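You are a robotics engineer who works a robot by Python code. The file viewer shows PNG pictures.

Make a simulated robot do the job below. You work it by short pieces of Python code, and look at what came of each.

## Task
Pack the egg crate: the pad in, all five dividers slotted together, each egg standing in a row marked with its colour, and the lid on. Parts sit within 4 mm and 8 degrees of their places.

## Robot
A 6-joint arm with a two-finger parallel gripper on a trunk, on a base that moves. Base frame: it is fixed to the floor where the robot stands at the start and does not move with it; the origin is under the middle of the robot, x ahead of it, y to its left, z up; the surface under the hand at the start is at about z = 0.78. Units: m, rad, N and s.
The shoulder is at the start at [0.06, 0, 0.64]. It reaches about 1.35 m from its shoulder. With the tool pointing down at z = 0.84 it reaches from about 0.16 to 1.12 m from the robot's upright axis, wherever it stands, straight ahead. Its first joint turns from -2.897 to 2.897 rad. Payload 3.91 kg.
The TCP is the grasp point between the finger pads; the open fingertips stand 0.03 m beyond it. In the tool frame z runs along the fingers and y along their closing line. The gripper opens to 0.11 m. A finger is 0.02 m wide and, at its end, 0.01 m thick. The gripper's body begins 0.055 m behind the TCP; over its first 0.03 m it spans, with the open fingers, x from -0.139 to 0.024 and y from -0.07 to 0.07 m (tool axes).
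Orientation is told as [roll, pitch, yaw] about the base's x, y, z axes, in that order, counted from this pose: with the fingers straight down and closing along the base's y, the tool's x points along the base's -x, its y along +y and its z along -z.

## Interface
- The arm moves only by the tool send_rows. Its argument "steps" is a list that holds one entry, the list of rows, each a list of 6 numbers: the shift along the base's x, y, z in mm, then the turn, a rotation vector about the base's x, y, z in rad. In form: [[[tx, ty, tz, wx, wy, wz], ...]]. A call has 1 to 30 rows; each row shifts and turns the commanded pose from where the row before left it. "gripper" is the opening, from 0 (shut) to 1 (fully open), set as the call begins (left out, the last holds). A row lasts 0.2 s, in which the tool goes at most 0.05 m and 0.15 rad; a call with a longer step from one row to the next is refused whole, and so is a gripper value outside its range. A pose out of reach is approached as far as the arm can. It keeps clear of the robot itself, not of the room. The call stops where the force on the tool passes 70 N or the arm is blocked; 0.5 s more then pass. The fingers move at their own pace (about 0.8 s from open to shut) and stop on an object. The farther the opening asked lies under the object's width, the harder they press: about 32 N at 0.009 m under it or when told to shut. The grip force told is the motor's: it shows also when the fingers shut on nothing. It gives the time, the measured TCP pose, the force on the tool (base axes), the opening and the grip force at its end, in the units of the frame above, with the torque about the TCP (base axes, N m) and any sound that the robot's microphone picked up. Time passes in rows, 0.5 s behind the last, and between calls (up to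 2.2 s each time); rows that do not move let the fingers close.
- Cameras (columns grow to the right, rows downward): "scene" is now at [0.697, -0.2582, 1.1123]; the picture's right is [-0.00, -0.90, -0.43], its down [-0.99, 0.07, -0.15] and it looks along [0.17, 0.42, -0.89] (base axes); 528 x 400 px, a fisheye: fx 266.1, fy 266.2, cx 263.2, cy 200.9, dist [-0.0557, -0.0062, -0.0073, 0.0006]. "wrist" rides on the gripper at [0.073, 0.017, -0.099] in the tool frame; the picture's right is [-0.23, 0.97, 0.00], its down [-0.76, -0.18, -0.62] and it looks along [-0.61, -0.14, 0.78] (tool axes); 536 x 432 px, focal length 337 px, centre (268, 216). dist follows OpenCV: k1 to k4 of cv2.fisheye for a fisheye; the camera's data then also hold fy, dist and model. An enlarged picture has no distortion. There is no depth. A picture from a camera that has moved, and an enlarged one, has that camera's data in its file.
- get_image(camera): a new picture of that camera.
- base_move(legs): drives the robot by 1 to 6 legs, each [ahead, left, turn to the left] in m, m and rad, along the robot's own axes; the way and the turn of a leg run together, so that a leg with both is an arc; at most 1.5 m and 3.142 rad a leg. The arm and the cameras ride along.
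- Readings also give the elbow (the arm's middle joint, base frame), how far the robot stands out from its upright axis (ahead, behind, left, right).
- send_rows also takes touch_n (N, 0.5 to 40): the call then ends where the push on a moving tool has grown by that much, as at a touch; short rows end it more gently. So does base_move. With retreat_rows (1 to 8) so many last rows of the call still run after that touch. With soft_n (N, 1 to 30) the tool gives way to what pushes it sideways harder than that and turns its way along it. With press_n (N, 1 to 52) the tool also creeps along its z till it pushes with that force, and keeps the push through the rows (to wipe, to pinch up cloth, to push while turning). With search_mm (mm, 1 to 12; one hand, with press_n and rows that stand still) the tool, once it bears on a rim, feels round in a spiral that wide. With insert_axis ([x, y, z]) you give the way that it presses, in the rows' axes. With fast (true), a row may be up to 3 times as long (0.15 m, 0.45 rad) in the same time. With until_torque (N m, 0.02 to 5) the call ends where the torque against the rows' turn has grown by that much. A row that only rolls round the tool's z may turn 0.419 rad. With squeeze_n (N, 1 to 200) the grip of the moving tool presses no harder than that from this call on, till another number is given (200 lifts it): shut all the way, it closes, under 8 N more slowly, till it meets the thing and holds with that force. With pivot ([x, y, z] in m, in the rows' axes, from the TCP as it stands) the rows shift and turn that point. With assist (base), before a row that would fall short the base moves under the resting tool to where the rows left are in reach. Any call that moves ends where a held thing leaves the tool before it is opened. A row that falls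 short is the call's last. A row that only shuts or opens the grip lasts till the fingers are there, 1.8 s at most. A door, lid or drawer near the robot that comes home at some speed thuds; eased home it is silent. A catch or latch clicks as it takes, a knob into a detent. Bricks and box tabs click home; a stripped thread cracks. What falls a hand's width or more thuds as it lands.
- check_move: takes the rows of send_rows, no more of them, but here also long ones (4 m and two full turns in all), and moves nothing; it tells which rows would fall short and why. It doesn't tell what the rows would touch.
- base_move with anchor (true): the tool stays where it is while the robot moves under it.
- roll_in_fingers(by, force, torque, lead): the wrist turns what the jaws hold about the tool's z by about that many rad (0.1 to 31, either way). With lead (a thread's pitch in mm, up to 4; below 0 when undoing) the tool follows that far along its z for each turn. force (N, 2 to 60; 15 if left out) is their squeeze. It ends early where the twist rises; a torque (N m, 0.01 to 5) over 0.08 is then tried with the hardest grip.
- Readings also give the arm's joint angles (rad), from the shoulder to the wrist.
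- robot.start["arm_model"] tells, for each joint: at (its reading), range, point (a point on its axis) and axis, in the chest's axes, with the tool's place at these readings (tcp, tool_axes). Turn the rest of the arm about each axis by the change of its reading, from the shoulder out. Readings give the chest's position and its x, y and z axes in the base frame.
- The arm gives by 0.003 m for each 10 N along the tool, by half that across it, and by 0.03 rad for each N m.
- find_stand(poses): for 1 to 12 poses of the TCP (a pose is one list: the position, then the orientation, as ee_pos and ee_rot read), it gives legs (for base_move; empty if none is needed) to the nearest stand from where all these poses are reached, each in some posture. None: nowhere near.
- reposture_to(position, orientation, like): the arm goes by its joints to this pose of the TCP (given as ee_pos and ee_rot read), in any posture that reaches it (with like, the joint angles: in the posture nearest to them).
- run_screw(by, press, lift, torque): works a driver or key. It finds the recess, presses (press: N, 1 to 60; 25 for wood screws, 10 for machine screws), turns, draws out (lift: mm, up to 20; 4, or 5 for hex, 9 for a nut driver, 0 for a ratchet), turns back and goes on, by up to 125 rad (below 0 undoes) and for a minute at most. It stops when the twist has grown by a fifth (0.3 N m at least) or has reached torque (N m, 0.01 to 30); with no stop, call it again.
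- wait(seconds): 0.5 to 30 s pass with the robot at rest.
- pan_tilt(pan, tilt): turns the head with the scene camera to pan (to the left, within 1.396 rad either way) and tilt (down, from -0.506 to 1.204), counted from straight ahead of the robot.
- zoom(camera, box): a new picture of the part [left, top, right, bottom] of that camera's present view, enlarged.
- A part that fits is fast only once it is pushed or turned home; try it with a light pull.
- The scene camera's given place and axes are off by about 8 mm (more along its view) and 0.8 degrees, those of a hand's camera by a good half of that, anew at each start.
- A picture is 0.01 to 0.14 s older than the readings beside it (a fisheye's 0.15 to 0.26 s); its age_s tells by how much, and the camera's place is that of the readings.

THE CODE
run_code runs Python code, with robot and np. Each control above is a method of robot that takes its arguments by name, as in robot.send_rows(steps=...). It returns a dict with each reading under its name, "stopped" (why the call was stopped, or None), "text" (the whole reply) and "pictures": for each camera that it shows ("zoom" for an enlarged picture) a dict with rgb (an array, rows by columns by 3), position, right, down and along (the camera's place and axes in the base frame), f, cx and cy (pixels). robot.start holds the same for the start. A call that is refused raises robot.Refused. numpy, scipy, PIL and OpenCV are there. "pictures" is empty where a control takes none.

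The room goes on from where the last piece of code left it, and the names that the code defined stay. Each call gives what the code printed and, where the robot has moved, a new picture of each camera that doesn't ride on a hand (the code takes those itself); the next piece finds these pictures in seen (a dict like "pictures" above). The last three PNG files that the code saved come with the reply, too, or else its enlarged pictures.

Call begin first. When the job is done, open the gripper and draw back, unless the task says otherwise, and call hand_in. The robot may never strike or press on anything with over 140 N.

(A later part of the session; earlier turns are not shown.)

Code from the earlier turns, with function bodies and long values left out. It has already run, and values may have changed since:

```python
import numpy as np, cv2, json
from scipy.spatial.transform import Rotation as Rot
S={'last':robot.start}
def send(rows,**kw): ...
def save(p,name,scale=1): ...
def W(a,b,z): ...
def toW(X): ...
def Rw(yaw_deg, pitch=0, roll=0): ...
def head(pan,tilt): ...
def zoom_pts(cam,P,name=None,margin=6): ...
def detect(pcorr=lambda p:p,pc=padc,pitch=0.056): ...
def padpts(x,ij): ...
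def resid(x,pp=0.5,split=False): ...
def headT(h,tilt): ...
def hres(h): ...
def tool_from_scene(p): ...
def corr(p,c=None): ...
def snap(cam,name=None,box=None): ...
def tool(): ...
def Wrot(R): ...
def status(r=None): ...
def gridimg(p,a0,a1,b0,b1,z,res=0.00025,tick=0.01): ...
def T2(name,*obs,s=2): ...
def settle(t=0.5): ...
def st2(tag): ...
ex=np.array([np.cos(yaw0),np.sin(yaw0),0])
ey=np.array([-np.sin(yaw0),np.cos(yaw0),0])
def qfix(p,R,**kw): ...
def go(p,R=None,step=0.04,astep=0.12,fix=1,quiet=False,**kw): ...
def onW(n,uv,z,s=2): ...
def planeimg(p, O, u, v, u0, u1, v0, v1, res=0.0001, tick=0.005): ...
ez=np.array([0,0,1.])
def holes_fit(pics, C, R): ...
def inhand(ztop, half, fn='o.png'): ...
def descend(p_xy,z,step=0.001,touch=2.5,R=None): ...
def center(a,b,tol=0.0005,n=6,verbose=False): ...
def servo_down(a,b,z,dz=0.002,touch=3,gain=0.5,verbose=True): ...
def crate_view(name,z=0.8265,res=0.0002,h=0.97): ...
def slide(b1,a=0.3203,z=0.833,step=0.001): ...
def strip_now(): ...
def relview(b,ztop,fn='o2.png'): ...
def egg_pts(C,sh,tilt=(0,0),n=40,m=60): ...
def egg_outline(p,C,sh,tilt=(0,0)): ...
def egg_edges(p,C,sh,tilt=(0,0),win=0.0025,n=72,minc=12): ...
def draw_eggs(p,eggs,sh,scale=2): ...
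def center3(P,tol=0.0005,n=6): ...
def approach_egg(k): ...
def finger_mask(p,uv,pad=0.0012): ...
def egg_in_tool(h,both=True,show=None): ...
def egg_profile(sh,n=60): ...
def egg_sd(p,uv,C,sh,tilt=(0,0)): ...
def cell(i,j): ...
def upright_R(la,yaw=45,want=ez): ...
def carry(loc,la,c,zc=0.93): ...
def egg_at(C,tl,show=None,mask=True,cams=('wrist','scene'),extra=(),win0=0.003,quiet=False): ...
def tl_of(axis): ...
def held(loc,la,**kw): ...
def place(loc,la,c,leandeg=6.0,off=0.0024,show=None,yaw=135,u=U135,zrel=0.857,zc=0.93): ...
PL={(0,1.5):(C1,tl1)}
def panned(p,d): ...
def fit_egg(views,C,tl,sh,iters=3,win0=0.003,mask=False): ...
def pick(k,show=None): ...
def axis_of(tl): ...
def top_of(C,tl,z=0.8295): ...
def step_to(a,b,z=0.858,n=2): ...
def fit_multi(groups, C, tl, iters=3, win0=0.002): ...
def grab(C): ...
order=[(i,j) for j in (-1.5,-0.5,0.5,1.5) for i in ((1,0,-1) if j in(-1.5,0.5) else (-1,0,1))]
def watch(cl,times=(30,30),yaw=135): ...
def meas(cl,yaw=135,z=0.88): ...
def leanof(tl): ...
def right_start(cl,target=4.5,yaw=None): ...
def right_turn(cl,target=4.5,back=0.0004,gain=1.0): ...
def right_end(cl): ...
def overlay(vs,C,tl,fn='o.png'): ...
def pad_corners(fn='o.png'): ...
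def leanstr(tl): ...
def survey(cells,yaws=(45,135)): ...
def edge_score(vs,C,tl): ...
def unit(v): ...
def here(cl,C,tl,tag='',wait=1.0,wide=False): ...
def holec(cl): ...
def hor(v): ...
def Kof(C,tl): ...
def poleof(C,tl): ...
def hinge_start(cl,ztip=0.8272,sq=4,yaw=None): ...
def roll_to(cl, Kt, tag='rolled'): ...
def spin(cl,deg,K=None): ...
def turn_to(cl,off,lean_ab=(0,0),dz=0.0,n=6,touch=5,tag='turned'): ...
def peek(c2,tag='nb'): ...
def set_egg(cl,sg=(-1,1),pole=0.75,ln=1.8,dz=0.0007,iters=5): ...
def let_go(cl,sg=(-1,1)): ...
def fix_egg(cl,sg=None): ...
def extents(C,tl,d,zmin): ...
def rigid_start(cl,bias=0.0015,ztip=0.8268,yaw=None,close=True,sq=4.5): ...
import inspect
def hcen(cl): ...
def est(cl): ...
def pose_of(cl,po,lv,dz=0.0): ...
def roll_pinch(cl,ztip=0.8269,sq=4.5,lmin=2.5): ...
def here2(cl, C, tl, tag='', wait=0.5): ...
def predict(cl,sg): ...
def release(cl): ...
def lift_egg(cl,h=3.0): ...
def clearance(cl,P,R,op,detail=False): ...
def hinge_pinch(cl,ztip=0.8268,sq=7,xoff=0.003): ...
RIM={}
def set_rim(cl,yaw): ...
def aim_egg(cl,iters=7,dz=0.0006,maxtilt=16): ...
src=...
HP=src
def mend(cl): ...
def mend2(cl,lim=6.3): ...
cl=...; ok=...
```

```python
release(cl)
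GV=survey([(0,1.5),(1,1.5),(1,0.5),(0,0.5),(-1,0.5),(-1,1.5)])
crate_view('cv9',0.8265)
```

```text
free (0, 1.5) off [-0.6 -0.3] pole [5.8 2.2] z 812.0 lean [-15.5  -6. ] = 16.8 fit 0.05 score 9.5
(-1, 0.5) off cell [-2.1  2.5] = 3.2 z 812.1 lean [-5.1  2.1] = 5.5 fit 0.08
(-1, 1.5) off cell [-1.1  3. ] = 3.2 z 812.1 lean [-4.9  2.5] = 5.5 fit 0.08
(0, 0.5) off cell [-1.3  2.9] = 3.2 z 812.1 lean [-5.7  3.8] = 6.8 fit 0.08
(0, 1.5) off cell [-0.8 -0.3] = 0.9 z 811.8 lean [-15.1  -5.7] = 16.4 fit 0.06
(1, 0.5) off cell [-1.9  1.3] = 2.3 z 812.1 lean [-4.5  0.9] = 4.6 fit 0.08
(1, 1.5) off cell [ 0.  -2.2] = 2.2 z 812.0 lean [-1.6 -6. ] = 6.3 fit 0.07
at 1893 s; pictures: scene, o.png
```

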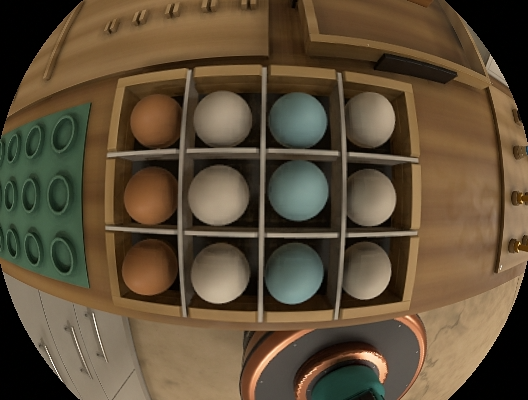

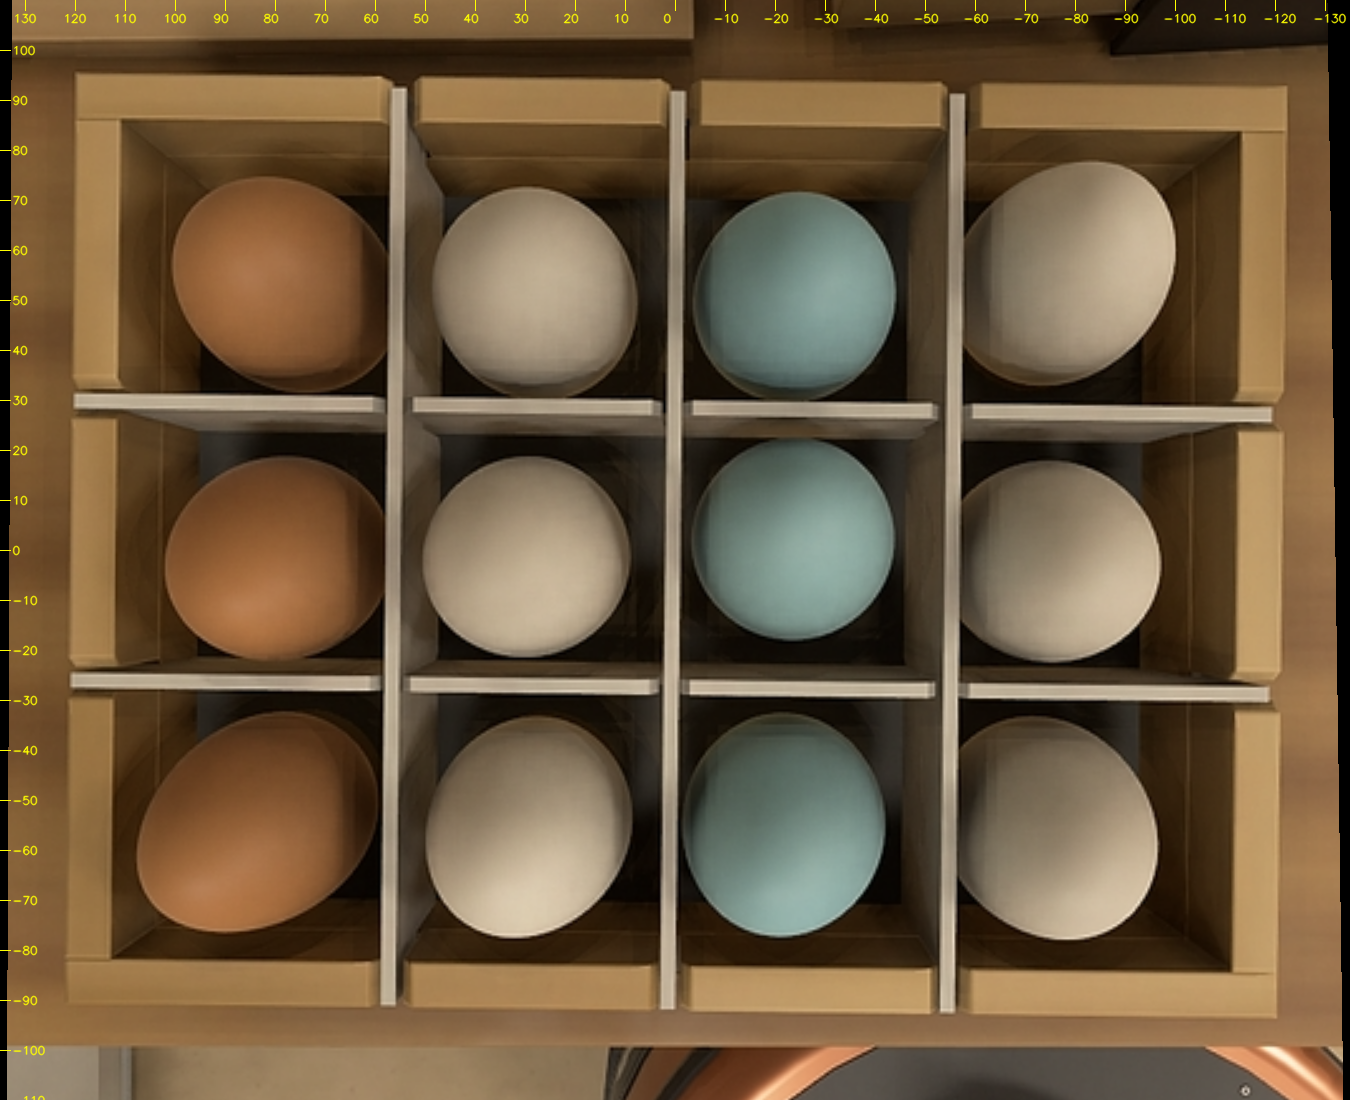

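```python
CR=[1.0,-0.4,0.0116]
def cellc(cl): return np.array([CR[0]+CR[2]*56*cl[1],CR[1]-CR[2]*56*cl[0]])
head(0,0.54)
GV=survey([(1,-0.5),(1,-1.5),(0,-1.5),(-1,-1.5),(-1,-0.5),(0,-0.5)])
for c_ in sorted(PL):
    o,po,lv=est(c_); print(c_,'K',np.round(po+21.2*np.radians(lv),2),'lean',np.round(lv,1),'off in crate',np.round(o-cellc(c_),1))
cl=(0,1.5); C,tl=PL[cl]; ln,w_=leanof(tl); y0=(np.degrees(np.arctan2(w_@ey,w_@ex))+20)%180-20
for dy in (-10,-5,0,5,10,15):
    R=Rw(y0+dy); y_=R[:,1]; p0,p1=extents(C,tl,y_,0.8278); x_=R[:,0]*np.sign(R[:,0]@w_)
    print(round(y0+dy,1),[np.round(clearance(cl,np.r_[((p0+p1)/2+x_*xo)[:2],0.8568],R,0.041)*1000,1) for xo in (0.003,0.0,-0.003)])
```

```text
(-1, -1.5) off cell [-2.3  4.4] = 4.9 z 811.6 lean [-8.3 13.6] = 16.1 fit 0.07
(-1, -0.5) off cell [-1.6  4.2] = 4.5 z 811.5 lean [-8.7 13.4] = 16.2 fit 0.07
(0, -1.5) off cell [-2.2  3.8] = 4.4 z 811.6 lean [-8.5 13.8] = 16.4 fit 0.08
(0, -0.5) off cell [2.  2.5] = 3.2 z 812.0 lean [8.6 6.1] = 10.6 fit 0.06
(1, -1.5) off cell [1.6 1.8] = 2.4 z 812.0 lean [5.  7.6] = 9.2 fit 0.07
(1, -0.5) off cell [-1.9  2.4] = 3.1 z 812.0 lean [-8.3  6.2] = 10.4 fit 0.08
(-1, -1.5) K [-1.96  3.77] lean [-8.3 13.6] off in crate [-2.3  4.1]
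(-1, -0.5) K [-1.21  3.59] lean [-8.7 13.4] off in crate [-2.3  3.9]
(-1, 0.5) K [-1.85  2.4 ] lean [-5.1  2.1] off in crate [-3.4  2.2]
(-1, 1.5) K [-0.89  2.85] lean [-4.9  2.5] off in crate [-3.1  2.7]
(0, -1.5) K [-1.83  3.17] lean [-8.5 13.8] off in crate [-2.2  4.2]
(0, -0.5) K [1.61 2.25] lean [8.6 6.1] off in crate [1.3 2.9]
(0, 0.5) K [-1.04  2.73] lean [-5.7  3.8] off in crate [-2.6  3.3]
(0, 1.5) K [-0.17 -0.07] lean [-15.1  -5.7] off in crate [-2.8  0.1]
(1, -1.5) K [1.43 1.44] lean [5.  7.6] off in crate [1.6 2.8]
(1, -0.5) K [-1.53  2.14] lean [-8.3  6.2] off in crate [-2.6  3.5]
(1, 0.5) K [-1.68  1.24] lean [-4.5  0.9] off in crate [-3.2  2.3]
(1, 1.5) K [ 0.09 -1.89] lean [-1.6 -6. ] off in crate [-2.  -1.1]
10.8 [np.float64(1.5), np.float64(1.5), np.float64(1.6)]
15.8 [np.float64(0.6), np.float64(0.8), np.float64(1.3)]
20.8 [np.float64(0.0), np.float64(1.2), np.float64(2.2)]
25.8 [np.float64(0.0), np.float64(1.1), np.float64(2.6)]
30.8 [np.float64(0.4), np.float64(1.9), np.float64(3.9)]
35.8 [np.float64(1.6), np.float64(4.0), np.float64(6.5)]
at 1927 s; pictures: scene, o.png
```

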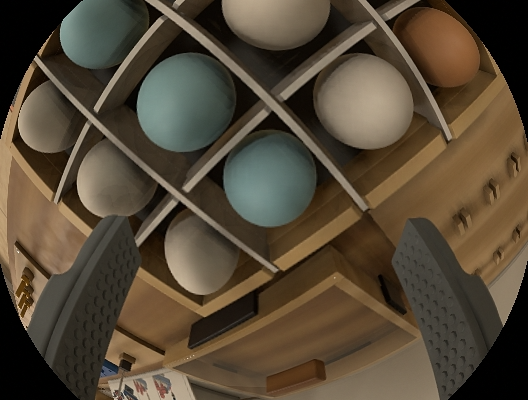

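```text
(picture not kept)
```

```python
def corner_views(fn='o.png'):
    if abs(S['r']['head pan, tilt'][1])>0.01: head(0,0)
    ims=[]; ims2=[]
    for sa,sb in ((1,1),(1,-1),(-1,-1),(-1,1)):
        go(W(sa*0.073-0.110,sb*0.100,0.905),Rw(0),fix=0,quiet=True); settle(1.5)
        z=zoom_pts('scene',[W(sa*a,sb*b,0.812) for a in(0.066,0.100) for b in (0.094,0.128)],margin=4)
        a0,a1=sorted((sa*0.072,sa*0.098)); b0,b1=sorted((sb*0.100,sb*0.126))
        z2=dict(z); z2['rgb']=np.clip(z['rgb'].astype(float)*1.9,0,255).astype(np.uint8)
        for L,zz,h,aa,bb in ((ims,z2,0.7963,0.084,0.112),(ims2,z,0.8265,0.0925,0.1205)):
            im=gridimg(zz,a0,a1,b0,b1,h,0.00005,0.002)[:518,:518].copy()
            y=int(round((a1-sa*aa)/0.00005)); x_=int(round((b1-sb*bb)/0.00005))
            for t_ in range(0,518,16): cv2.line(im,(t_,y),(t_+3,y),(0,255,0),1); cv2.line(im,(x_,t_),(x_,t_+3),(0,255,0),1)
            L.append(im)
    for L,f_ in ((ims,'o.png'),(ims2,'o2.png')): save(np.vstack([np.hstack(L[:2]),np.hstack([L[3],L[2]])]),f_)
corner_views()
```

```text
at 1944 s; pictures: scene, o.png, o2.png
```

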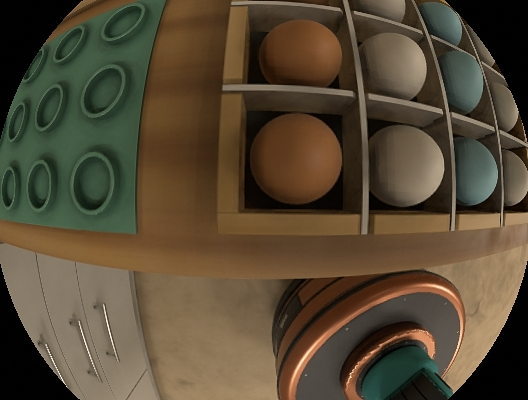

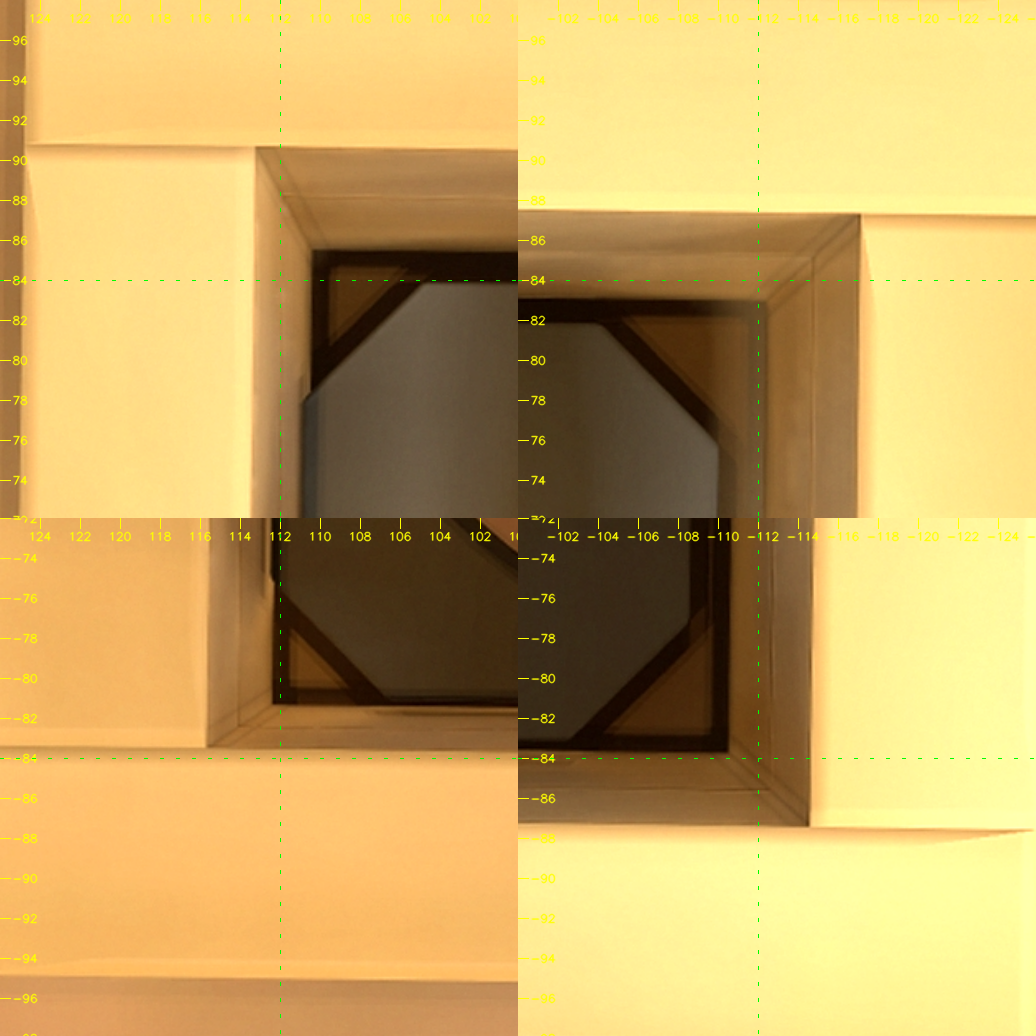

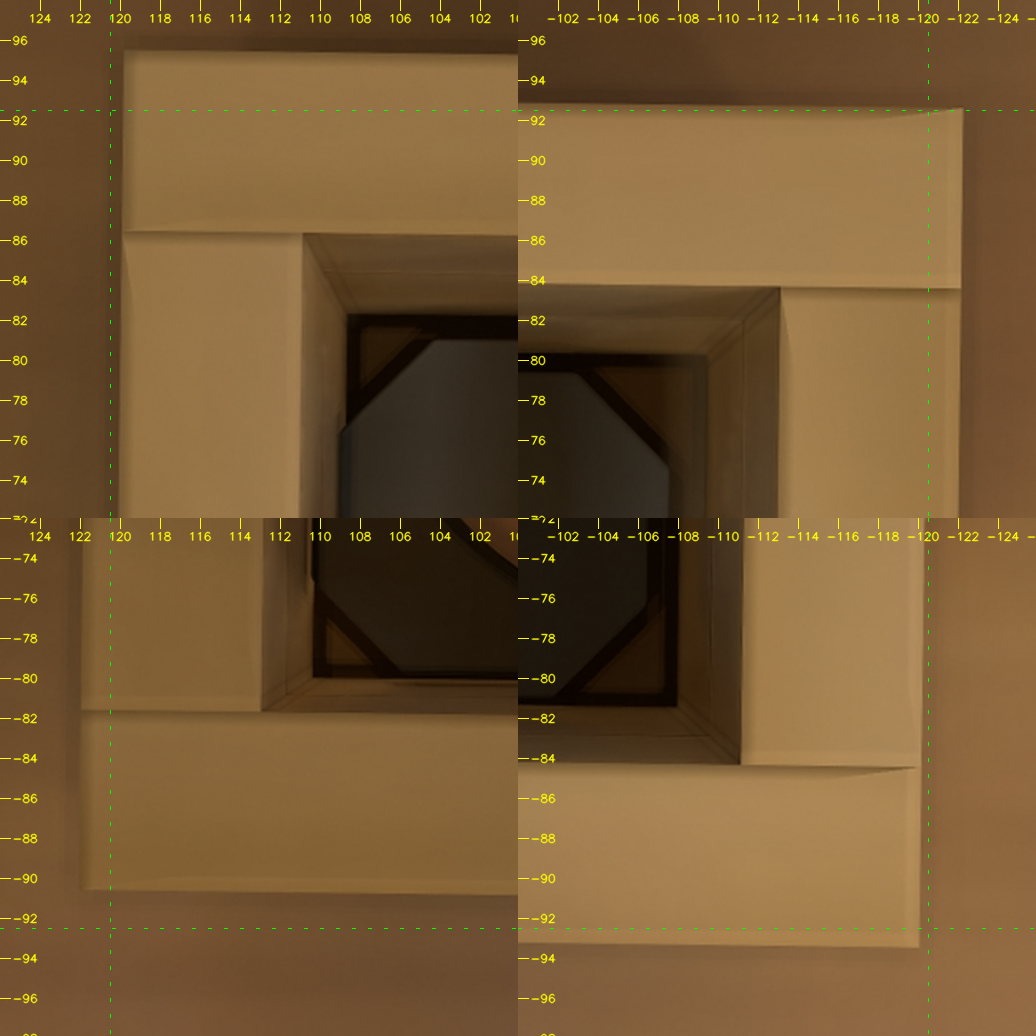

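```python
CR=[1.0,-0.15,0.0118]; PADM=[0.08,1.22,0.0094]; PLAY=2.2
def hcen(cl): return np.array([PADM[0]+PADM[2]*56*cl[1],PADM[1]-PADM[2]*56*cl[0]])
def ybias(yaw):
    t=np.radians(yaw-45); return np.array([[np.cos(t),-np.sin(t)],[np.sin(t),np.cos(t)]])@np.array([0.075,0.475])-np.array([-0.2,0.275])
def set_rim(cl,yaw):
    o,po,lv=est(cl); K=po+21.2*np.radians(lv); c_=hcen(cl)+ybias(yaw); r_=np.hypot(*(K-c_))
    c2=c_+(K-c_)/r_*np.clip(r_-PLAY,-0.8,0.8)*0.5
    cands=[np.array([np.cos(t),np.sin(t)]) for t in np.radians(np.arange(-125,-19,5))]
    d=min(cands,key=lambda d_:np.hypot(*(2.8*d_-lv))+0.8*abs(d_[0]))
    if np.hypot(*(2.8*d-lv))>13.8: d=lv/np.hypot(*lv)
    RIM[cl]=(d,c2); print('   rest K',np.round(K,2),'centre',np.round(c_,2),'r',round(r_,2),'aim dir',np.round(d,2))
def fall(cl):
    d,c_=RIM[cl]; o,po,lv=est(cl); K=po+21.2*np.radians(lv); u=lv/np.hypot(*lv); q=K-c_
    t=-q@u+np.sqrt(max((q@u)**2-q@q+PLAY**2,0)); return np.degrees(np.hypot(*(K+u*t-po))/21.2),PLAY-np.hypot(*q),np.hypot(*(po-c_)),np.degrees(np.arccos(np.clip(u@d,-1,1)))
def aim_egg(cl,iters=8,dz=0.0007,maxtilt=16):
    d,c_=RIM[cl]; w0=S['r']['grip_width']; rough=d[1]>-0.3
    for i in range(iters+1):
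        o,po,lv=est(cl); C,tl=PL[cl]; fl,mg,pc,an=fall(cl); ln=np.hypot(*lv)
        if ln>1.9 and an<35 and fl<(7 if rough else 5.2 if i<4 else 5.7) and mg>0.2 and pc<(1.5 if rough else 0.9 if i<4 else 1.05) and C[2]<0.8133:
            print('   ok, expect',round(fl,1),'margin',round(mg,2),'pole off',round(pc,2)); return True
        if i==iters: break
        if S['r']['grip_width']<w0-0.0015 or S['r']['grip_width']<0.029: print('   grip slipping'); return False
        lt=lv if (2.2<ln<3.4 and an<22) else 2.8*d
        big=np.hypot(*(lt-lv))>2; u=lt/np.hypot(*lt)
        pt=c_+u*min(0.65,1.68-21.2*np.radians(np.hypot(*lt)))
        C1,tl1=pose_of(cl,pt,lt,0.0022 if big else dz); a0=axis_of(tl); a1=axis_of(tl1)
        rv=np.cross(a0,a1); tp,Rt=tool()
        if np.linalg.norm(rv)<0.004: rv=rv*0
        Q=Rot.from_rotvec(rv).as_matrix(); P=C1+Q@(tp-C)
        if np.degrees(np.arccos(-(Q@Rt)[2,2]))>maxtilt: print('   tool would tilt too far'); return False
        if rv.any():
            n=6 if big else 3; P_=P+ez*(0 if big else 0.001)
            r=send([list((P_-tp)*1000/n)+list(rv/n)]*n+[[0]*6]*2)
            if r['stopped']: status(); return False
            t1,R1=tool(); P=C1+R1@Rt.T@(tp-C)
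        if not big:
            for k in range(8):
                p0,_=tool(); e=P-p0
                if np.hypot(*e[:2])<0.0003 and -0.0005<e[2]<0.0004: break
                e[2]=max(e[2],-0.001)
                send([list(e*600)+[0,0,0],[0]*6,[0]*6])
        t1,R1=tool(); Q=R1@Rt.T; Cp=t1+Q@(C-tp); ap=Q@a0
        PL[cl]=here2(cl,Cp,tl_of(ap),'moved',0.5)
        if np.linalg.norm(axis_of(PL[cl][1])-ap)>0.06 or abs(S['r']['contact_force'][2])>3.5: print('   did not follow'); status(); return False
    return False
def lift_egg(cl):
    C,tl=PL[cl]; t0,_=tool(); ln,w_=leanof(tl); w0=S['r']['grip_width']
    for k in range(6):
        r=send([list(ez*0.4-w_*0.06)+[0,0,0]]*2+[[0]*6]); t1,_=tool()
        if r['grip_width']<w0-0.0008: status(); print('   pinch rides up'); return False
        if t1[2]-t0[2]>0.0019: break
    status()
    PL[cl]=here2(cl,C+t1-t0-ez*0.0003,tl,'lifted',0.5)
    return PL[cl][0][2]>0.8127
HP2=HP.replace('ztip=0.8268','ztip=0.8266').replace("-0.0003<e[2]<0.0005","-0.0003<e[2]<0.0004").replace('range(12)','range(16)'); exec(HP2)
def good(cl,lim=6.3):
    o,po,lv=est(cl); return np.hypot(*lv)<lim and np.hypot(*(o+4.7*np.radians(lv)-cellc(cl)))<3.3
def mend2(cl,lim=6.3,n=3):
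    for k in range(n):
        print('=====',cl); hinge_pinch(cl)
        if not lift_egg(cl): print('not lifted'); release(cl); return False
        if not aim_egg(cl): print('not aimed'); return False
        release(cl)
        if good(cl,lim): return True
    return False
head(0,0.54)
for cl in [(0,0.5),(-1,0.5)]:
    ok=mend2(cl,n=1)
    if not ok: break
```

```text
===== (0, 0.5)
   before (0, 0.5) off [-1.3  2.7] pole [1.  1.1] z 812.1 lean [-5.7  3.9] = 6.9 fit 0.09 score 8.9
   rest K [-1.08  2.5 ] centre [0.06 0.93] r 1.95 aim dir [-0.57 -0.82]
   yaw 146.1 open 41.4 clear 4.5
W [ -2.   30.3 856.7] ypr [145.86  -0.16   0.03] F [-0.1  0.2  1.1] T [0.01 0.   0.03] w 0.0414 ff 0.1 stop None 
W [ -2.1  30.7 856.9] ypr [145.86   0.28   0.15] F [ 0.3  0.7 -0.3] T [-0.    0.01 -0.01] w 0.0345 ff 6.8 stop None 
   clamped (0, 0.5) off [-1.1  2.7] pole [1.9 1.4] z 812.1 lean [-7.   3.1] = 7.7 fit 0.1 score 7.3
W [ -1.9  30.6 859.1] ypr [145.86   0.28   0.14] F [ 0.8 -0.9 -0.8] T [ 0.01 -0.02  0.03] w 0.0345 ff 7.3 stop None 
   lifted (0, 0.5) off [-0.8  2.7] pole [2.1 1.4] z 814.5 lean [-7.1  3.2] = 7.8 fit 0.11 score 7.1 in tool [ 0.7 -0.7 44.6] w 0.0345
   moved (0, 0.5) off [-1.3 -0.2] pole [-0.7  1.1] z 814.4 lean [-1.5 -3.2] = 3.5 fit 0.1 score 8.1 in tool [ 0.5 -0.9 44.7] w 0.0345
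   moved (0, 0.5) off [-0.7 -0.6] pole [0.  0.4] z 813.1 lean [-1.7 -2.4] = 2.9 fit 0.09 score 7.8 in tool [ 0.5 -0.9 44.7] w 0.0345
   ok, expect 4.7 margin 0.67 pole off 0.47
   free (0, 0.5) off [-0.9 -1.3] pole [-0.  -0.1] z 812.1 lean [-2.1 -3. ] = 3.7 fit 0.07 score 9.5
===== (-1, 0.5)
   before (-1, 0.5) off [-2.1  2.2] pole [0.1 1.2] z 812.2 lean [-5.3  2.5] = 5.8 fit 0.08 score 9.0
   rest K [-1.84  2.07] centre [0.07 1.41] r 2.02 aim dir [-0.57 -0.82]
   yaw 151.1 open 41.6 clear 3.6
W [-59.7  30.7 856.3] ypr [151.11   0.08   0.17] F [ 0.5 -0.6  0.3] T [-0.01 -0.   -0.01] w 0.0415 ff 0.1 stop None 
W [-59.8  30.6 856.3] ypr [151.12   0.02   0.01] F [-0.7  0.9  0.7] T [ 0.03 -0.03 -0.02] w 0.0356 ff 5.8 stop None 
   clamped (-1, 0.5) off [-1.8  2.2] pole [0.8 1.7] z 812.2 lean [-6.4  1.3] = 6.5 fit 0.1 score 6.9
W [-60.4  31.  858.3] ypr [151.12   0.02   0.01] F [0.  0.7 0.6] T [-0.01  0.01 -0.03] w 0.0356 ff 5.6 stop None 
   lifted (-1, 0.5) off [-2.4  2.6] pole [0.2 2.1] z 814.4 lean [-6.3  1.2] = 6.4 fit 0.1 score 6.9 in tool [ 1.9 -0.6 43.9] w 0.0356
   moved (-1, 0.5) off [-0.6  0.5] pole [-0.1  1.5] z 813.4 lean [-1.2 -2.3] = 2.6 fit 0.1 score 8.1 in tool [ 1.8 -0.6 44. ] w 0.0356
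   moved (-1, 0.5) off [-0.9  0.1] pole [-0.4  1.1] z 812.9 lean [-1.3 -2.4] = 2.7 fit 0.1 score 8.1 in tool [ 1.8 -0.6 44. ] w 0.0356
   ok, expect 4.5 margin 0.64 pole off 0.61
   free (-1, 0.5) off [ 0.1 -1.1] pole [-0.1  1.4] z 812.1 lean [ 0.5 -6. ] = 6.0 fit 0.07 score 9.7
at 1995 s; pictures: scene, o.png
```

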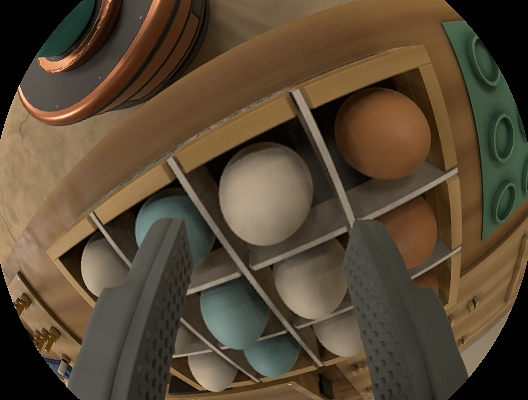

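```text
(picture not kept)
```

```python
cl=(0,1.5); ok=mend2(cl,n=2); print(ok)
```

```text
===== (0, 1.5)
   before (0, 1.5) off [-0.3 -0.9] pole [5.8 2.1] z 812.0 lean [-14.7  -7.3] = 16.7 fit 0.05 score 9.4
   rest K [ 0.36 -0.59] centre [1.29 1.37] r 2.17 aim dir [-0.9  -0.44]
   yaw 26.3 open 41.2 clear 4.6
W [ -3.9  81.5 856.9] ypr [26.3  -0.04  0.05] F [-0.3  0.3 -0.5] T [0.03 0.01 0.02] w 0.0413 ff 0.0 stop None 
W [ -4.6  81.8 856.6] ypr [26.31  0.09  0.03] F [ 0.9 -0.4  1.6] T [ 0.    0.   -0.01] w 0.0338 ff 6.9 stop None 
   clamped (0, 1.5) off [-0.5 -0.1] pole [6.2 2.8] z 812.0 lean [-16.1  -7. ] = 17.9 fit 0.04 score 7.8
W [ -3.6  81.7 858. ] ypr [26.31  0.09  0.02] F [ 0.1  0.1 -0.1] T [-0.    0.03  0.  ] w 0.0328 ff 4.1 stop None 
   pinch rides up
not lifted
   free (0, 1.5) off [-1.   0.2] pole [7.  1.7] z 812.0 lean [-19.5  -3.7] = 20.3 fit 0.06 score 9.6
False
at 2018 s; pictures: scene, o.png
```

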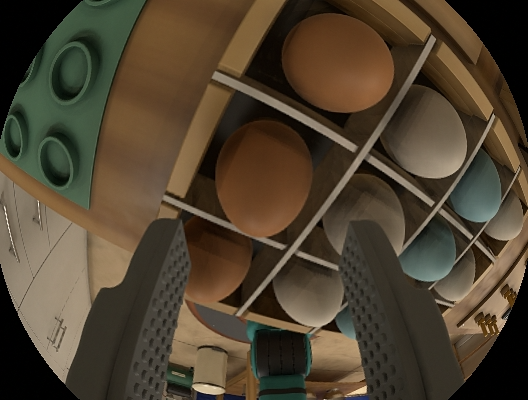

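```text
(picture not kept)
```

```python
def roll_pinch2(cl,ztip=0.8267,sq=5,Kt=-1.2,lmin=3.0):
    tp,_=tool(); assert tp[2]>0.878
    def plan(yawfix=None):
        o,po,lv=est(cl); ln=np.hypot(*lv); u=lv/ln; y0=(np.degrees(np.arctan2(u[1],u[0]))-90+20)%180-20; out=[]
        for dy in (0,-5,5,-10,10):
            yaw=y0+dy; c_=hcen(cl)+ybias(yaw); K=po+21.2*np.radians(lv); R=Rw(yaw); y_=R[:,1]
            v=np.array([y_@ex,y_@ey]); v=v*np.sign(v@u)
            dl=min(np.degrees(((K-c_)@v-Kt)/21.2),lv@v-lmin); lt=lv-v*dl
            C1,tl1=pose_of(cl,po,lt); p0,p1=extents(C1,tl1,y_,ztip+0.001); P1=(p0+p1)/2+y_*0.0003; P1[2]=ztip+0.030
            q0,q1=extents(*PL[cl],y_,ztip-0.001)
            for f in (0,0.3,0.6,1.0):
                P0=P1+y_*(((q0+q1)/2-P1)@y_)*f; op=2*max(abs((q0-P0)@y_),abs((q1-P0)@y_))+0.004
                cle=min(clearance(cl,P0,R,op),clearance(cl,P1,R,op-0.004 if f else op))
                out.append((abs(dy)/5+f+(0 if cle>0.002 else 100-cle*1000),yaw,P0,P1,op,cle,C1,tl1,f))
                if out[-1][0]<1: return out[-1][1:]
        return min(out,key=lambda t_:t_[0])[1:]
    yaw=plan()[0]
    P=PL[cl][0].copy(); P[2]=0.885; go(P,Rw(yaw),fix=0,quiet=True,gripper=0.6,step=0.03)
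    PL[cl]=here(cl,*PL[cl],'before',1.2)
    yaw,P0,P1,op,cle,C1,tl1,f=plan(); R=Rw(yaw); y_=R[:,1]; set_rim(cl,yaw)
    print('   aim lean',leanstr(tl1),'yaw',round(yaw,1),'open',round(op*1000,1),'clear',round(cle*1000,1),'shift',round(np.linalg.norm(P1-P0)*1000,1)); assert cle>0.0015
    go(P0+ez*0.022,R,step=0.01,quiet=True,gripper=op/0.11)
    r=go(P0+ez*0.0015,R,step=0.003,touch_n=2,fix=0,quiet=True); assert not r['stopped']
    if f:
        send([[0]*6]*3,gripper=(op-0.0035)/0.11); go(P1+ez*0.0012,R,step=0.001,fix=0,quiet=True)
    for i in range(12):
        p0_,_=tool(); e=P1-p0_
        if np.hypot(*e[:2])<0.0006 and -0.0003<e[2]<0.0004: break
        send([list(e*650)+[0,0,0],[0]*6],touch_n=2)
    status()
    send([[0]*6]*9,gripper=0,squeeze_n=sq); status()
    PL[cl]=here(cl,C1,tl1,'clamped',0.6)
def rel(cl):
    d,c_=RIM[cl]; o,po,lv=est(cl); return po+21.2*np.radians(lv)-c_,po-c_,lv
def step_up(cl,dz=0.8,dxy=(0,0),rv=(0,0,0)):
    C,tl=PL[cl]; t0,_=tool()
    send([list((ez*dz+ex*dxy[0]+ey*dxy[1])/2)+list(np.array(rv)/2)]*2+[[0]*6]*2); status(); t1,_=tool()
    PL[cl]=here2(cl,C+hor(t1-t0)-hor(t0*0),tl,'step',0.5); K,po,lv=rel(cl); print('      K',np.round(K,2),'pole',np.round(po,2))
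roll_pinch2(cl); print(rel(cl)); overlay(S['vs'],*PL[cl])
```

```text
before (0, 1.5) off [-1.4  0.4] pole [6.2 2. ] z 812.0 lean [-18.4  -3.9] = 19.1 fit 0.08 score 9.5
   rest K [-0.58  0.56] centre [0.71 1.27] r 1.47 aim dir [-0.98 -0.21]
   aim lean [-11.4  -2.4] = 11.7 yaw 101.9 open 47.4 clear 2.7 shift 0.9
W [ -0.8  83.5 856.7] ypr [101.79   0.27   0.02] F [1.1 0.3 0.7] T [ 0.    0.   -0.05] w 0.0454 ff 0.3 stop None 
W [ -0.9  84.  857.8] ypr [101.77   0.35  -0.19] F [0.7 0.6 3.6] T [ 0.06 -0.03  0.  ] w 0.0329 ff 7.2 stop None 
   clamped (0, 1.5) off [2.  1.2] pole [8.4 3.4] z 812.0 lean [-15.6  -5.2] = 16.7 fit 0.12 score 7.5
(array([ 1.6382, -0.0029]), array([7.4085, 1.9388]), array([-15.5949,  -5.2477]))
at 2034 s; pictures: scene, o.png
```

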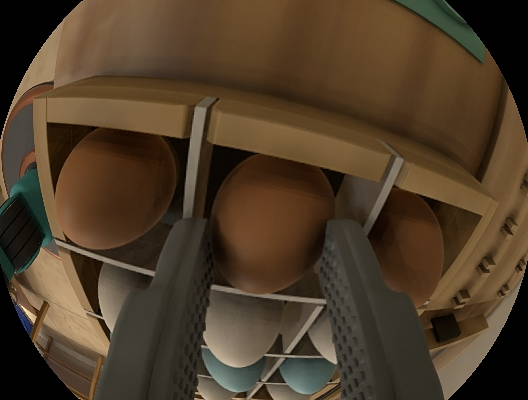

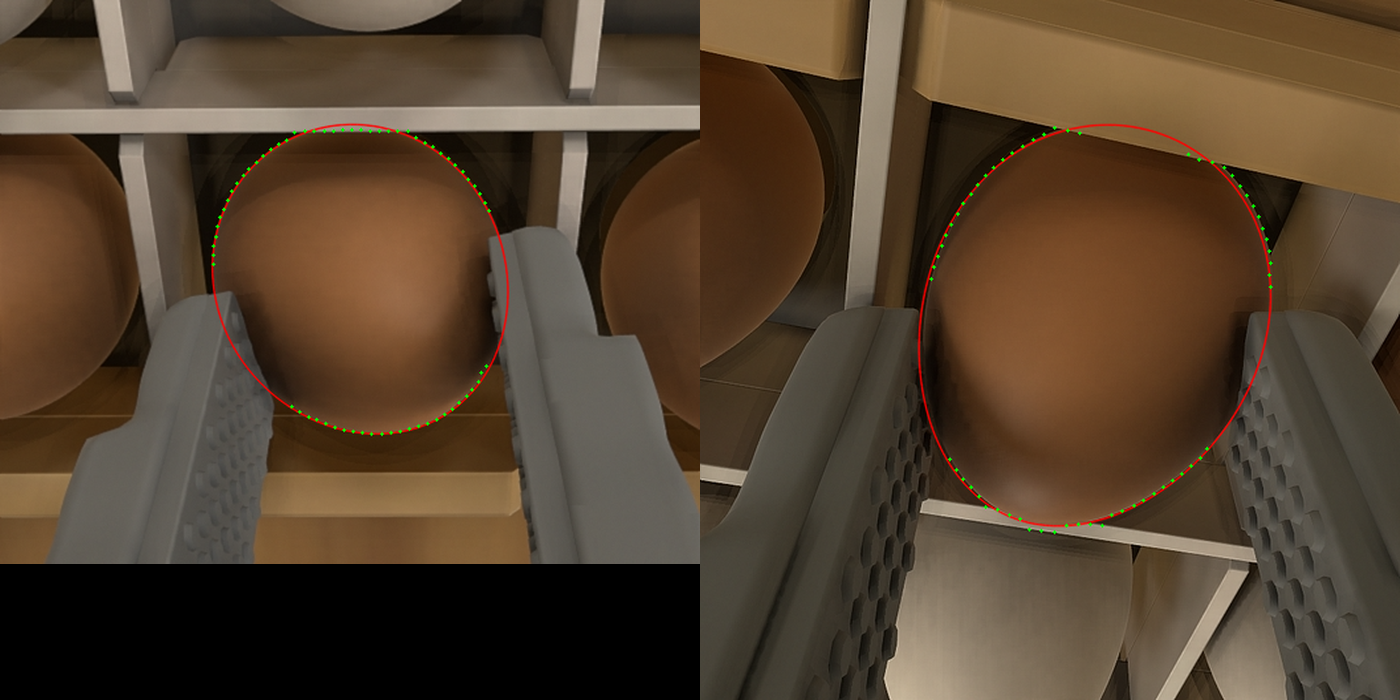

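```python
for k in range(4):
    step_up(cl,0.9)
    K,po,lv=rel(cl)
    if np.hypot(*K)>1.9 or np.hypot(*po)<1.2 or S['r']['grip_width']<0.029: break
overlay(S['vs'],*PL[cl])
```

```text
W [ -1.1  84.5 857.9] ypr [101.77   0.37  -0.18] F [1.3 0.1 1.4] T [ 0.01  0.   -0.01] w 0.0329 ff 6.2 stop None 
   step (0, 1.5) off [1.8 1.5] pole [8.3 3.4] z 811.9 lean [-15.5  -4.6] = 16.4 fit 0.1 score 7.5 in tool [-0.6 -2.9 46. ] w 0.0329
      K [1.49 0.23] pole [7.24 1.95]
W [ -0.4  85.  859.1] ypr [101.77   0.37  -0.18] F [1.1 0.1 1.4] T [-0.02 -0.05  0.04] w 0.0321 ff 4.4 stop None 
   step (0, 1.5) off [2.2 1.8] pole [7.5 3.3] z 812.1 lean [-12.9  -3.6] = 13.5 fit 0.1 score 7.6 in tool [-0.5 -2.5 47. ] w 0.0321
      K [1.74 0.49] pole [6.51 1.84]
W [ -0.7  84.9 860.7] ypr [101.77   0.4   -0.13] F [-0.1  0.5  1.8] T [ 0.01 -0.04 -0.04] w 0.0304 ff 3.7 stop None 
   step (0, 1.5) off [1.4 1.6] pole [5.3 2.9] z 812.1 lean [-9.5 -3.2] = 10.1 fit 0.11 score 7.7 in tool [-0.6 -2.  48.6] w 0.0304
      K [0.75 0.25] pole [4.26 1.42]
W [ -0.6  84.3 860.7] ypr [101.76   0.38  -0.12] F [0.6 0.9 0.2] T [ 0.02 -0.02 -0.03] w 0.0304 ff 3.7 stop None 
   step (0, 1.5) off [1.3 1.5] pole [5.3 3.1] z 812.2 lean [-9.7 -3.9] = 10.5 fit 0.12 score 7.6 in tool [-0.8 -2.2 48.6] w 0.0304
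      K [0.66 0.2 ] pole [4.25 1.65]
at 2040 s; pictures: scene, o.png
```

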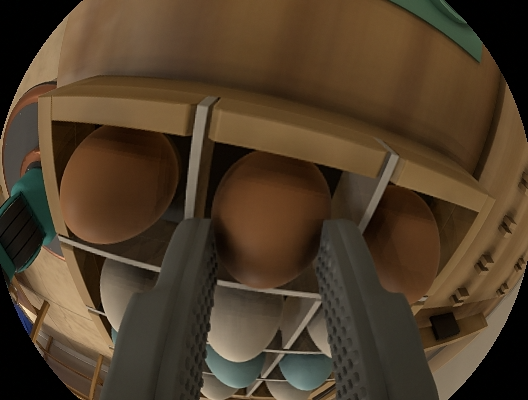

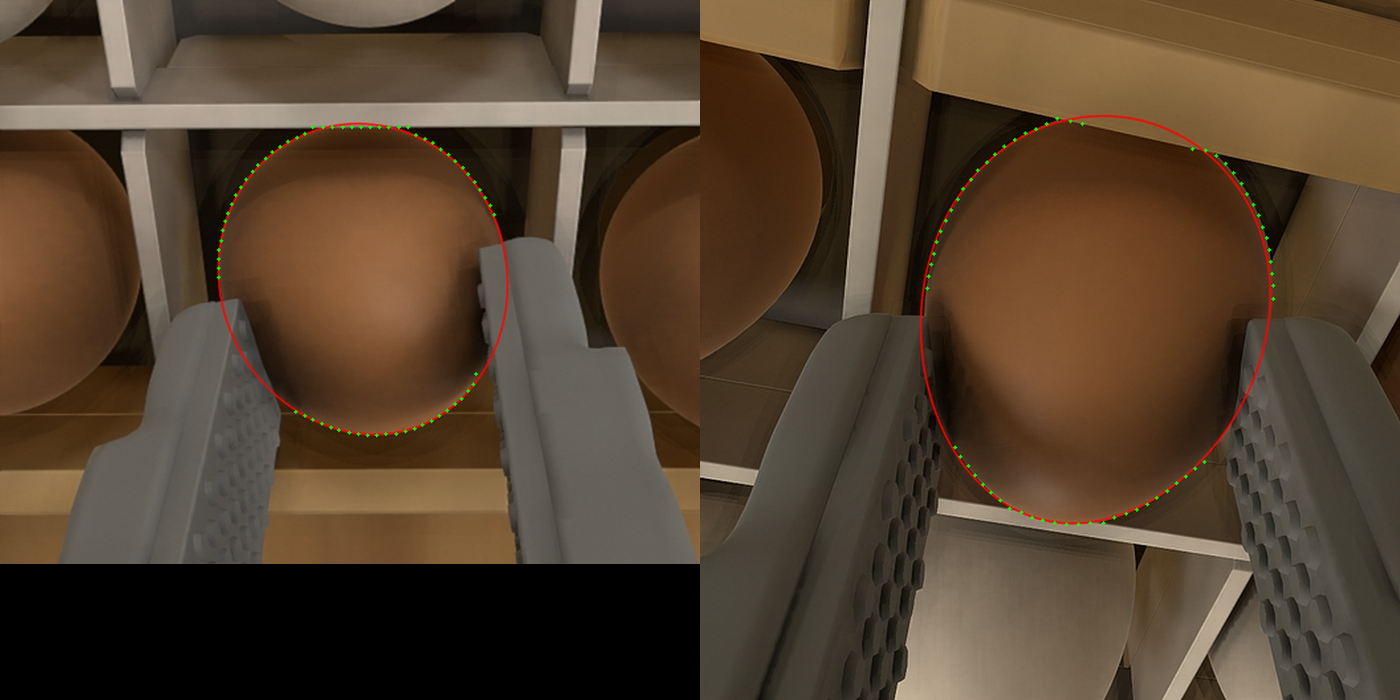

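```python
def rigid_to(cl,pole_rel,lt,dz=0.0,frac=1.0):
    d,c_=RIM[cl]; o,po,lv=est(cl); C,tl=PL[cl]
    pt=po+(c_+np.array(pole_rel)-po)*frac; l_=lv+(np.array(lt)-lv)*frac
    C1,tl1=pose_of(cl,pt,l_); C1[2]=C[2]+dz; a0=axis_of(tl); rv=np.cross(a0,axis_of(tl1)); Q=Rot.from_rotvec(rv).as_matrix()
    tp,Rt=tool(); P=C1+Q@(tp-C); n=5
    send([list((P-tp)*1000/n)+list(rv/n)]*n+[[0]*6]*2); status()
    PL[cl]=here2(cl,C1,tl1,'rigid',0.5); K,po,lv=rel(cl); print('      K',np.round(K,2),'pole',np.round(po,2))
rigid_to(cl,(0.0,0.0),(-3,-2),0.0002,0.5)
K,po,lv=rel(cl)
if np.hypot(*K)<1.7 and S['r']['grip_width']>0.0285 and np.hypot(*lv)<9: rigid_to(cl,(0.0,0.0),(-3,-2),0.0,1.0)
overlay(S['vs'],*PL[cl])
```

```text
W [  0.5  83.8 860.9] ypr [101.83   0.45   3.1 ] F [0.4 0.7 0.6] T [ 0.04 -0.01  0.01] w 0.0304 ff 3.5 stop None 
   rigid (0, 1.5) off [-0.1  0.5] pole [2.5 2.4] z 812.2 lean [-6.4 -4.6] = 7.9 fit 0.14 score 7.8 in tool [-1.2 -2.2 48.6] w 0.0304
      K [-0.89 -0.77] pole [1.48 0.94]
W [  3.1  87.2 861. ] ypr [101.96   2.27   7.01] F [ 0.7 -0.6  0.7] T [ 0.02 -0.02 -0.02] w 0.0303 ff 3.3 stop None 
   rigid (0, 1.5) off [-0.6  1. ] pole [0.5 1.1] z 812.3 lean [-2.7 -0.1] = 2.7 fit 0.1 score 7.4 in tool [-0.6 -2.  48.8] w 0.0303
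      K [-1.55 -0.41] pole [-0.56 -0.37]
at 2044 s; pictures: scene, o.png
```

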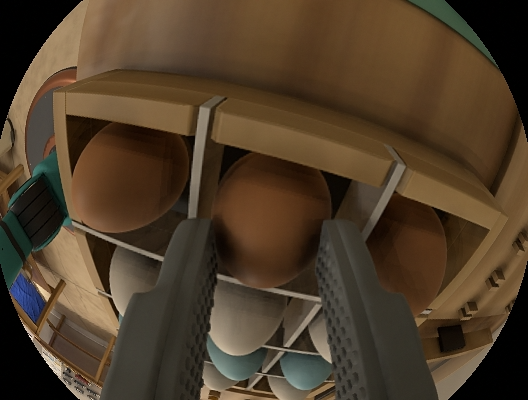

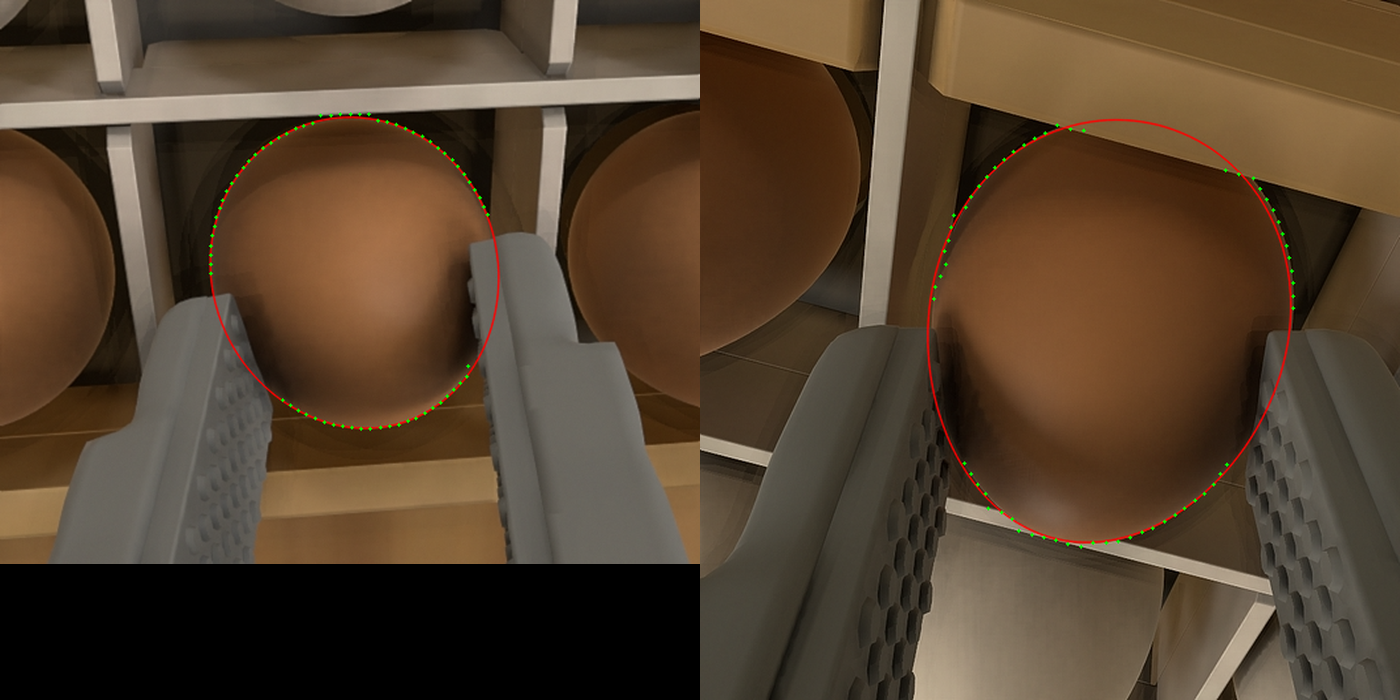

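```python
rigid_to(cl,(-0.3,-0.45),(-2.0,-2.2),0.0,1.0)
K,po,lv=rel(cl)
if np.hypot(*K)<2.1 and lv[1]<-0.8 and np.hypot(*po)<1.1:
    release(cl); meas(cl,45,0.89)
```

```text
W [  5.   83.8 861.2] ypr [101.97   0.3    7.32] F [ 0.4 -0.2  0.9] T [-0.01 -0.03  0.02] w 0.0301 ff 2.5 stop None 
   rigid (0, 1.5) off [0.4 0.1] pole [0.6 2. ] z 812.3 lean [-0.5 -4.5] = 4.5 fit 0.12 score 7.8 in tool [-1.5 -1.8 49.1] w 0.0301
      K [-0.62 -1.14] pole [-0.44  0.53]
   free (0, 1.5) off [ 0.6 -1. ] pole [0.4 2.1] z 812.0 lean [ 0.4 -7.6] = 7.6 fit 0.06 score 9.7
2055.5 (0, 1.5) [  0.86  82.96 812.05] [ 0.63 -7.56] 7.61 fit 0.05
at 2056 s; pictures: scene, o.png
```

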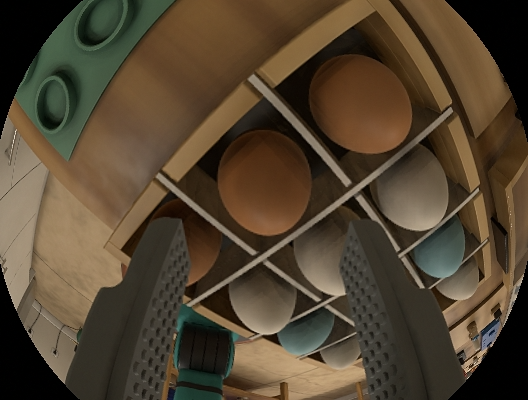

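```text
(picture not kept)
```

```python
for cl in [(-1,-0.5),(0,-0.5),(1,-0.5)]:
    ok=mend2(cl,n=2)
    if not ok: break
print(cl,ok)
```

```text
===== (-1, -0.5)
   before (-1, -0.5) off [-2.3  3. ] pole [ 3.  -5.2] z 811.3 lean [-12.7  19.8] = 24.2 fit 0.07 score 9.1
   rest K [-1.71  2.13] centre [-0.43  1.65] r 1.36 aim dir [-0.54  0.84]
   yaw 122.8 open 40.3 clear 6.9
W [-60.9 -20.8 856.8] ypr [122.64  -0.38   0.02] F [-0.3 -0.3 -0.2] T [ 0.02 -0.01 -0.01] w 0.0401 ff 0.1 stop None 
W [-61.  -20.3 858.3] ypr [122.64  -0.39   0.08] F [-0.5  0.3  4.3] T [-0.02  0.01 -0.03] w 0.0304 ff 4.3 stop None 
   clamped (-1, -0.5) off [-2.2  3.1] pole [ 4.4 -6.5] z 811.3 lean [-16.1  23.2] = 29.5 fit 0.07 score 8.0
W [-61.8 -21.  859.9] ypr [122.63  -0.43   0.05] F [ 0.2 -0.1  2.7] T [ 0.02 -0.01 -0.01] w 0.0286 ff 5.1 stop None 
   pinch rides up
not lifted
   free (-1, -0.5) off [-3.1  2.3] pole [ 4.8 -6.8] z 810.9 lean [-19.   21.9] = 30.4 fit 0.07 score 9.2
(-1, -0.5) False
at 2080 s; pictures: scene, o.png
```

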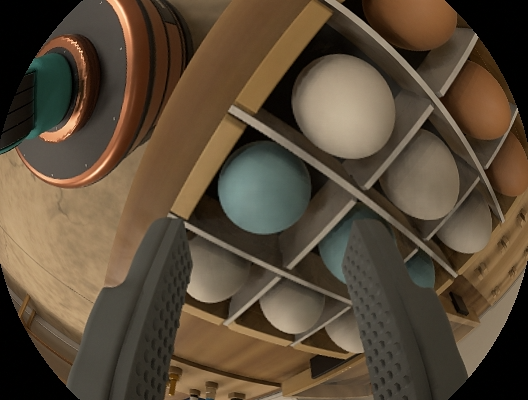

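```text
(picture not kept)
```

```python
def survey2(cells,yaws=(45,135)):
    GV=survey(cells,yaws)
    for cl in sorted(GV):
        C,tl,e=fit_multi(GV[cl],*PL[cl],iters=3,win0=0.003); PL[cl]=(C,tl)
        o,po,lv=est(cl); print(cl,'K',np.round(po+21.2*np.radians(lv),2),'pole',np.round(po,1),'lean',leanstr(tl),'in crate',np.round(o+4.7*np.radians(lv)-cellc(cl),1),'fit',round(e,2))
    return GV
GV=survey2(order); corner_views()
```

```text
(-1, -1.5) off cell [-2.1  4.5] = 5.0 z 811.5 lean [-8.3 14.3] = 16.8 fit 0.08
(-1, -0.5) off cell [-2.9  2.3] = 3.7 z 811.0 lean [-18.9  21.6] = 30.1 fit 0.07
(-1, 0.5) off cell [ 1.  -1.1] = 1.5 z 812.0 lean [ 3.8 -7.7] = 8.7 fit 0.07
(-1, 1.5) off cell [-1.1  3.1] = 3.3 z 812.0 lean [-5.4  3.5] = 6.4 fit 0.08
(0, -1.5) off cell [-2.2  3.9] = 4.4 z 811.5 lean [-8.5 14.4] = 16.9 fit 0.08
(0, -0.5) off cell [2.1 2.6] = 3.4 z 811.9 lean [9.  6.1] = 10.9 fit 0.07
(0, 0.5) off cell [-0.9 -1.2] = 1.4 z 812.1 lean [-2.  -3.6] = 4.1 fit 0.07
(0, 1.5) off cell [ 0.7 -1.1] = 1.3 z 812.0 lean [ 0.3 -7.4] = 7.5 fit 0.06
(1, -1.5) off cell [1.7 1.8] = 2.4 z 812.0 lean [5.  7.7] = 9.2 fit 0.08
(1, -0.5) off cell [-2.   2.5] = 3.2 z 811.8 lean [-9.3  7.8] = 12.2 fit 0.09
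(1, 0.5) off cell [-1.8  1.4] = 2.3 z 812.1 lean [-5.   1.7] = 5.2 fit 0.09
(1, 1.5) off cell [ 0.2 -2.3] = 2.3 z 812.0 lean [-1.3 -7.1] = 7.3 fit 0.07
(-1, -1.5) K [-1.78  3.88] pole [ 1.3 -1.4] lean [-8.3 14.3] = 16.8 in crate [-2.8  5.2] fit 0.07
(-1, -0.5) K [-2.08  1.37] pole [ 4.9 -6.6] lean [-19.   21.6] = 30.1 in crate [-5.1  3.6] fit 0.07
(-1, 0.5) K [ 0.87 -0.71] pole [-0.5  2.2] lean [ 3.8 -7.7] = 8.7 in crate [ 0.  -2.2] fit 0.07
(-1, 1.5) K [-0.82  2.98] pole [1.2 1.7] lean [-5.4  3.5] = 6.4 in crate [-3.5  2.9] fit 0.08
(0, -1.5) K [-1.8   3.25] pole [ 1.4 -2.1] lean [-8.5 14.4] = 17.0 in crate [-2.9  5.2] fit 0.08
(0, -0.5) K [1.75 2.32] pole [-1.6  0.1] lean [9. 6.] = 10.9 in crate [2.2 3.2] fit 0.07
(0, 0.5) K [-0.77 -1.  ] pole [-0.   0.3] lean [-2.1 -3.6] = 4.2 in crate [-2.4 -1.3] fit 0.07
(0, 1.5) K [ 0.72 -0.75] pole [0.6 2. ] lean [ 0.3 -7.5] = 7.5 in crate [-1.2 -1.5] fit 0.06
(1, -1.5) K [1.44 1.47] pole [-0.4 -1.4] lean [4.9 7.7] = 9.2 in crate [2.  3.2] fit 0.08
(1, -0.5) K [-1.59  2.12] pole [ 1.9 -0.8] lean [-9.3  7.8] = 12.3 in crate [-3.4  3.9] fit 0.09
(1, 0.5) K [-1.56  1.37] pole [0.3 0.7] lean [-5.   1.7] = 5.2 in crate [-3.5  2.4] fit 0.09
(1, 1.5) K [ 0.3  -1.95] pole [0.8 0.7] lean [-1.3 -7.1] = 7.3 in crate [-1.9 -2. ] fit 0.07
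at 2160 s; pictures: scene, o.png, o2.png
```

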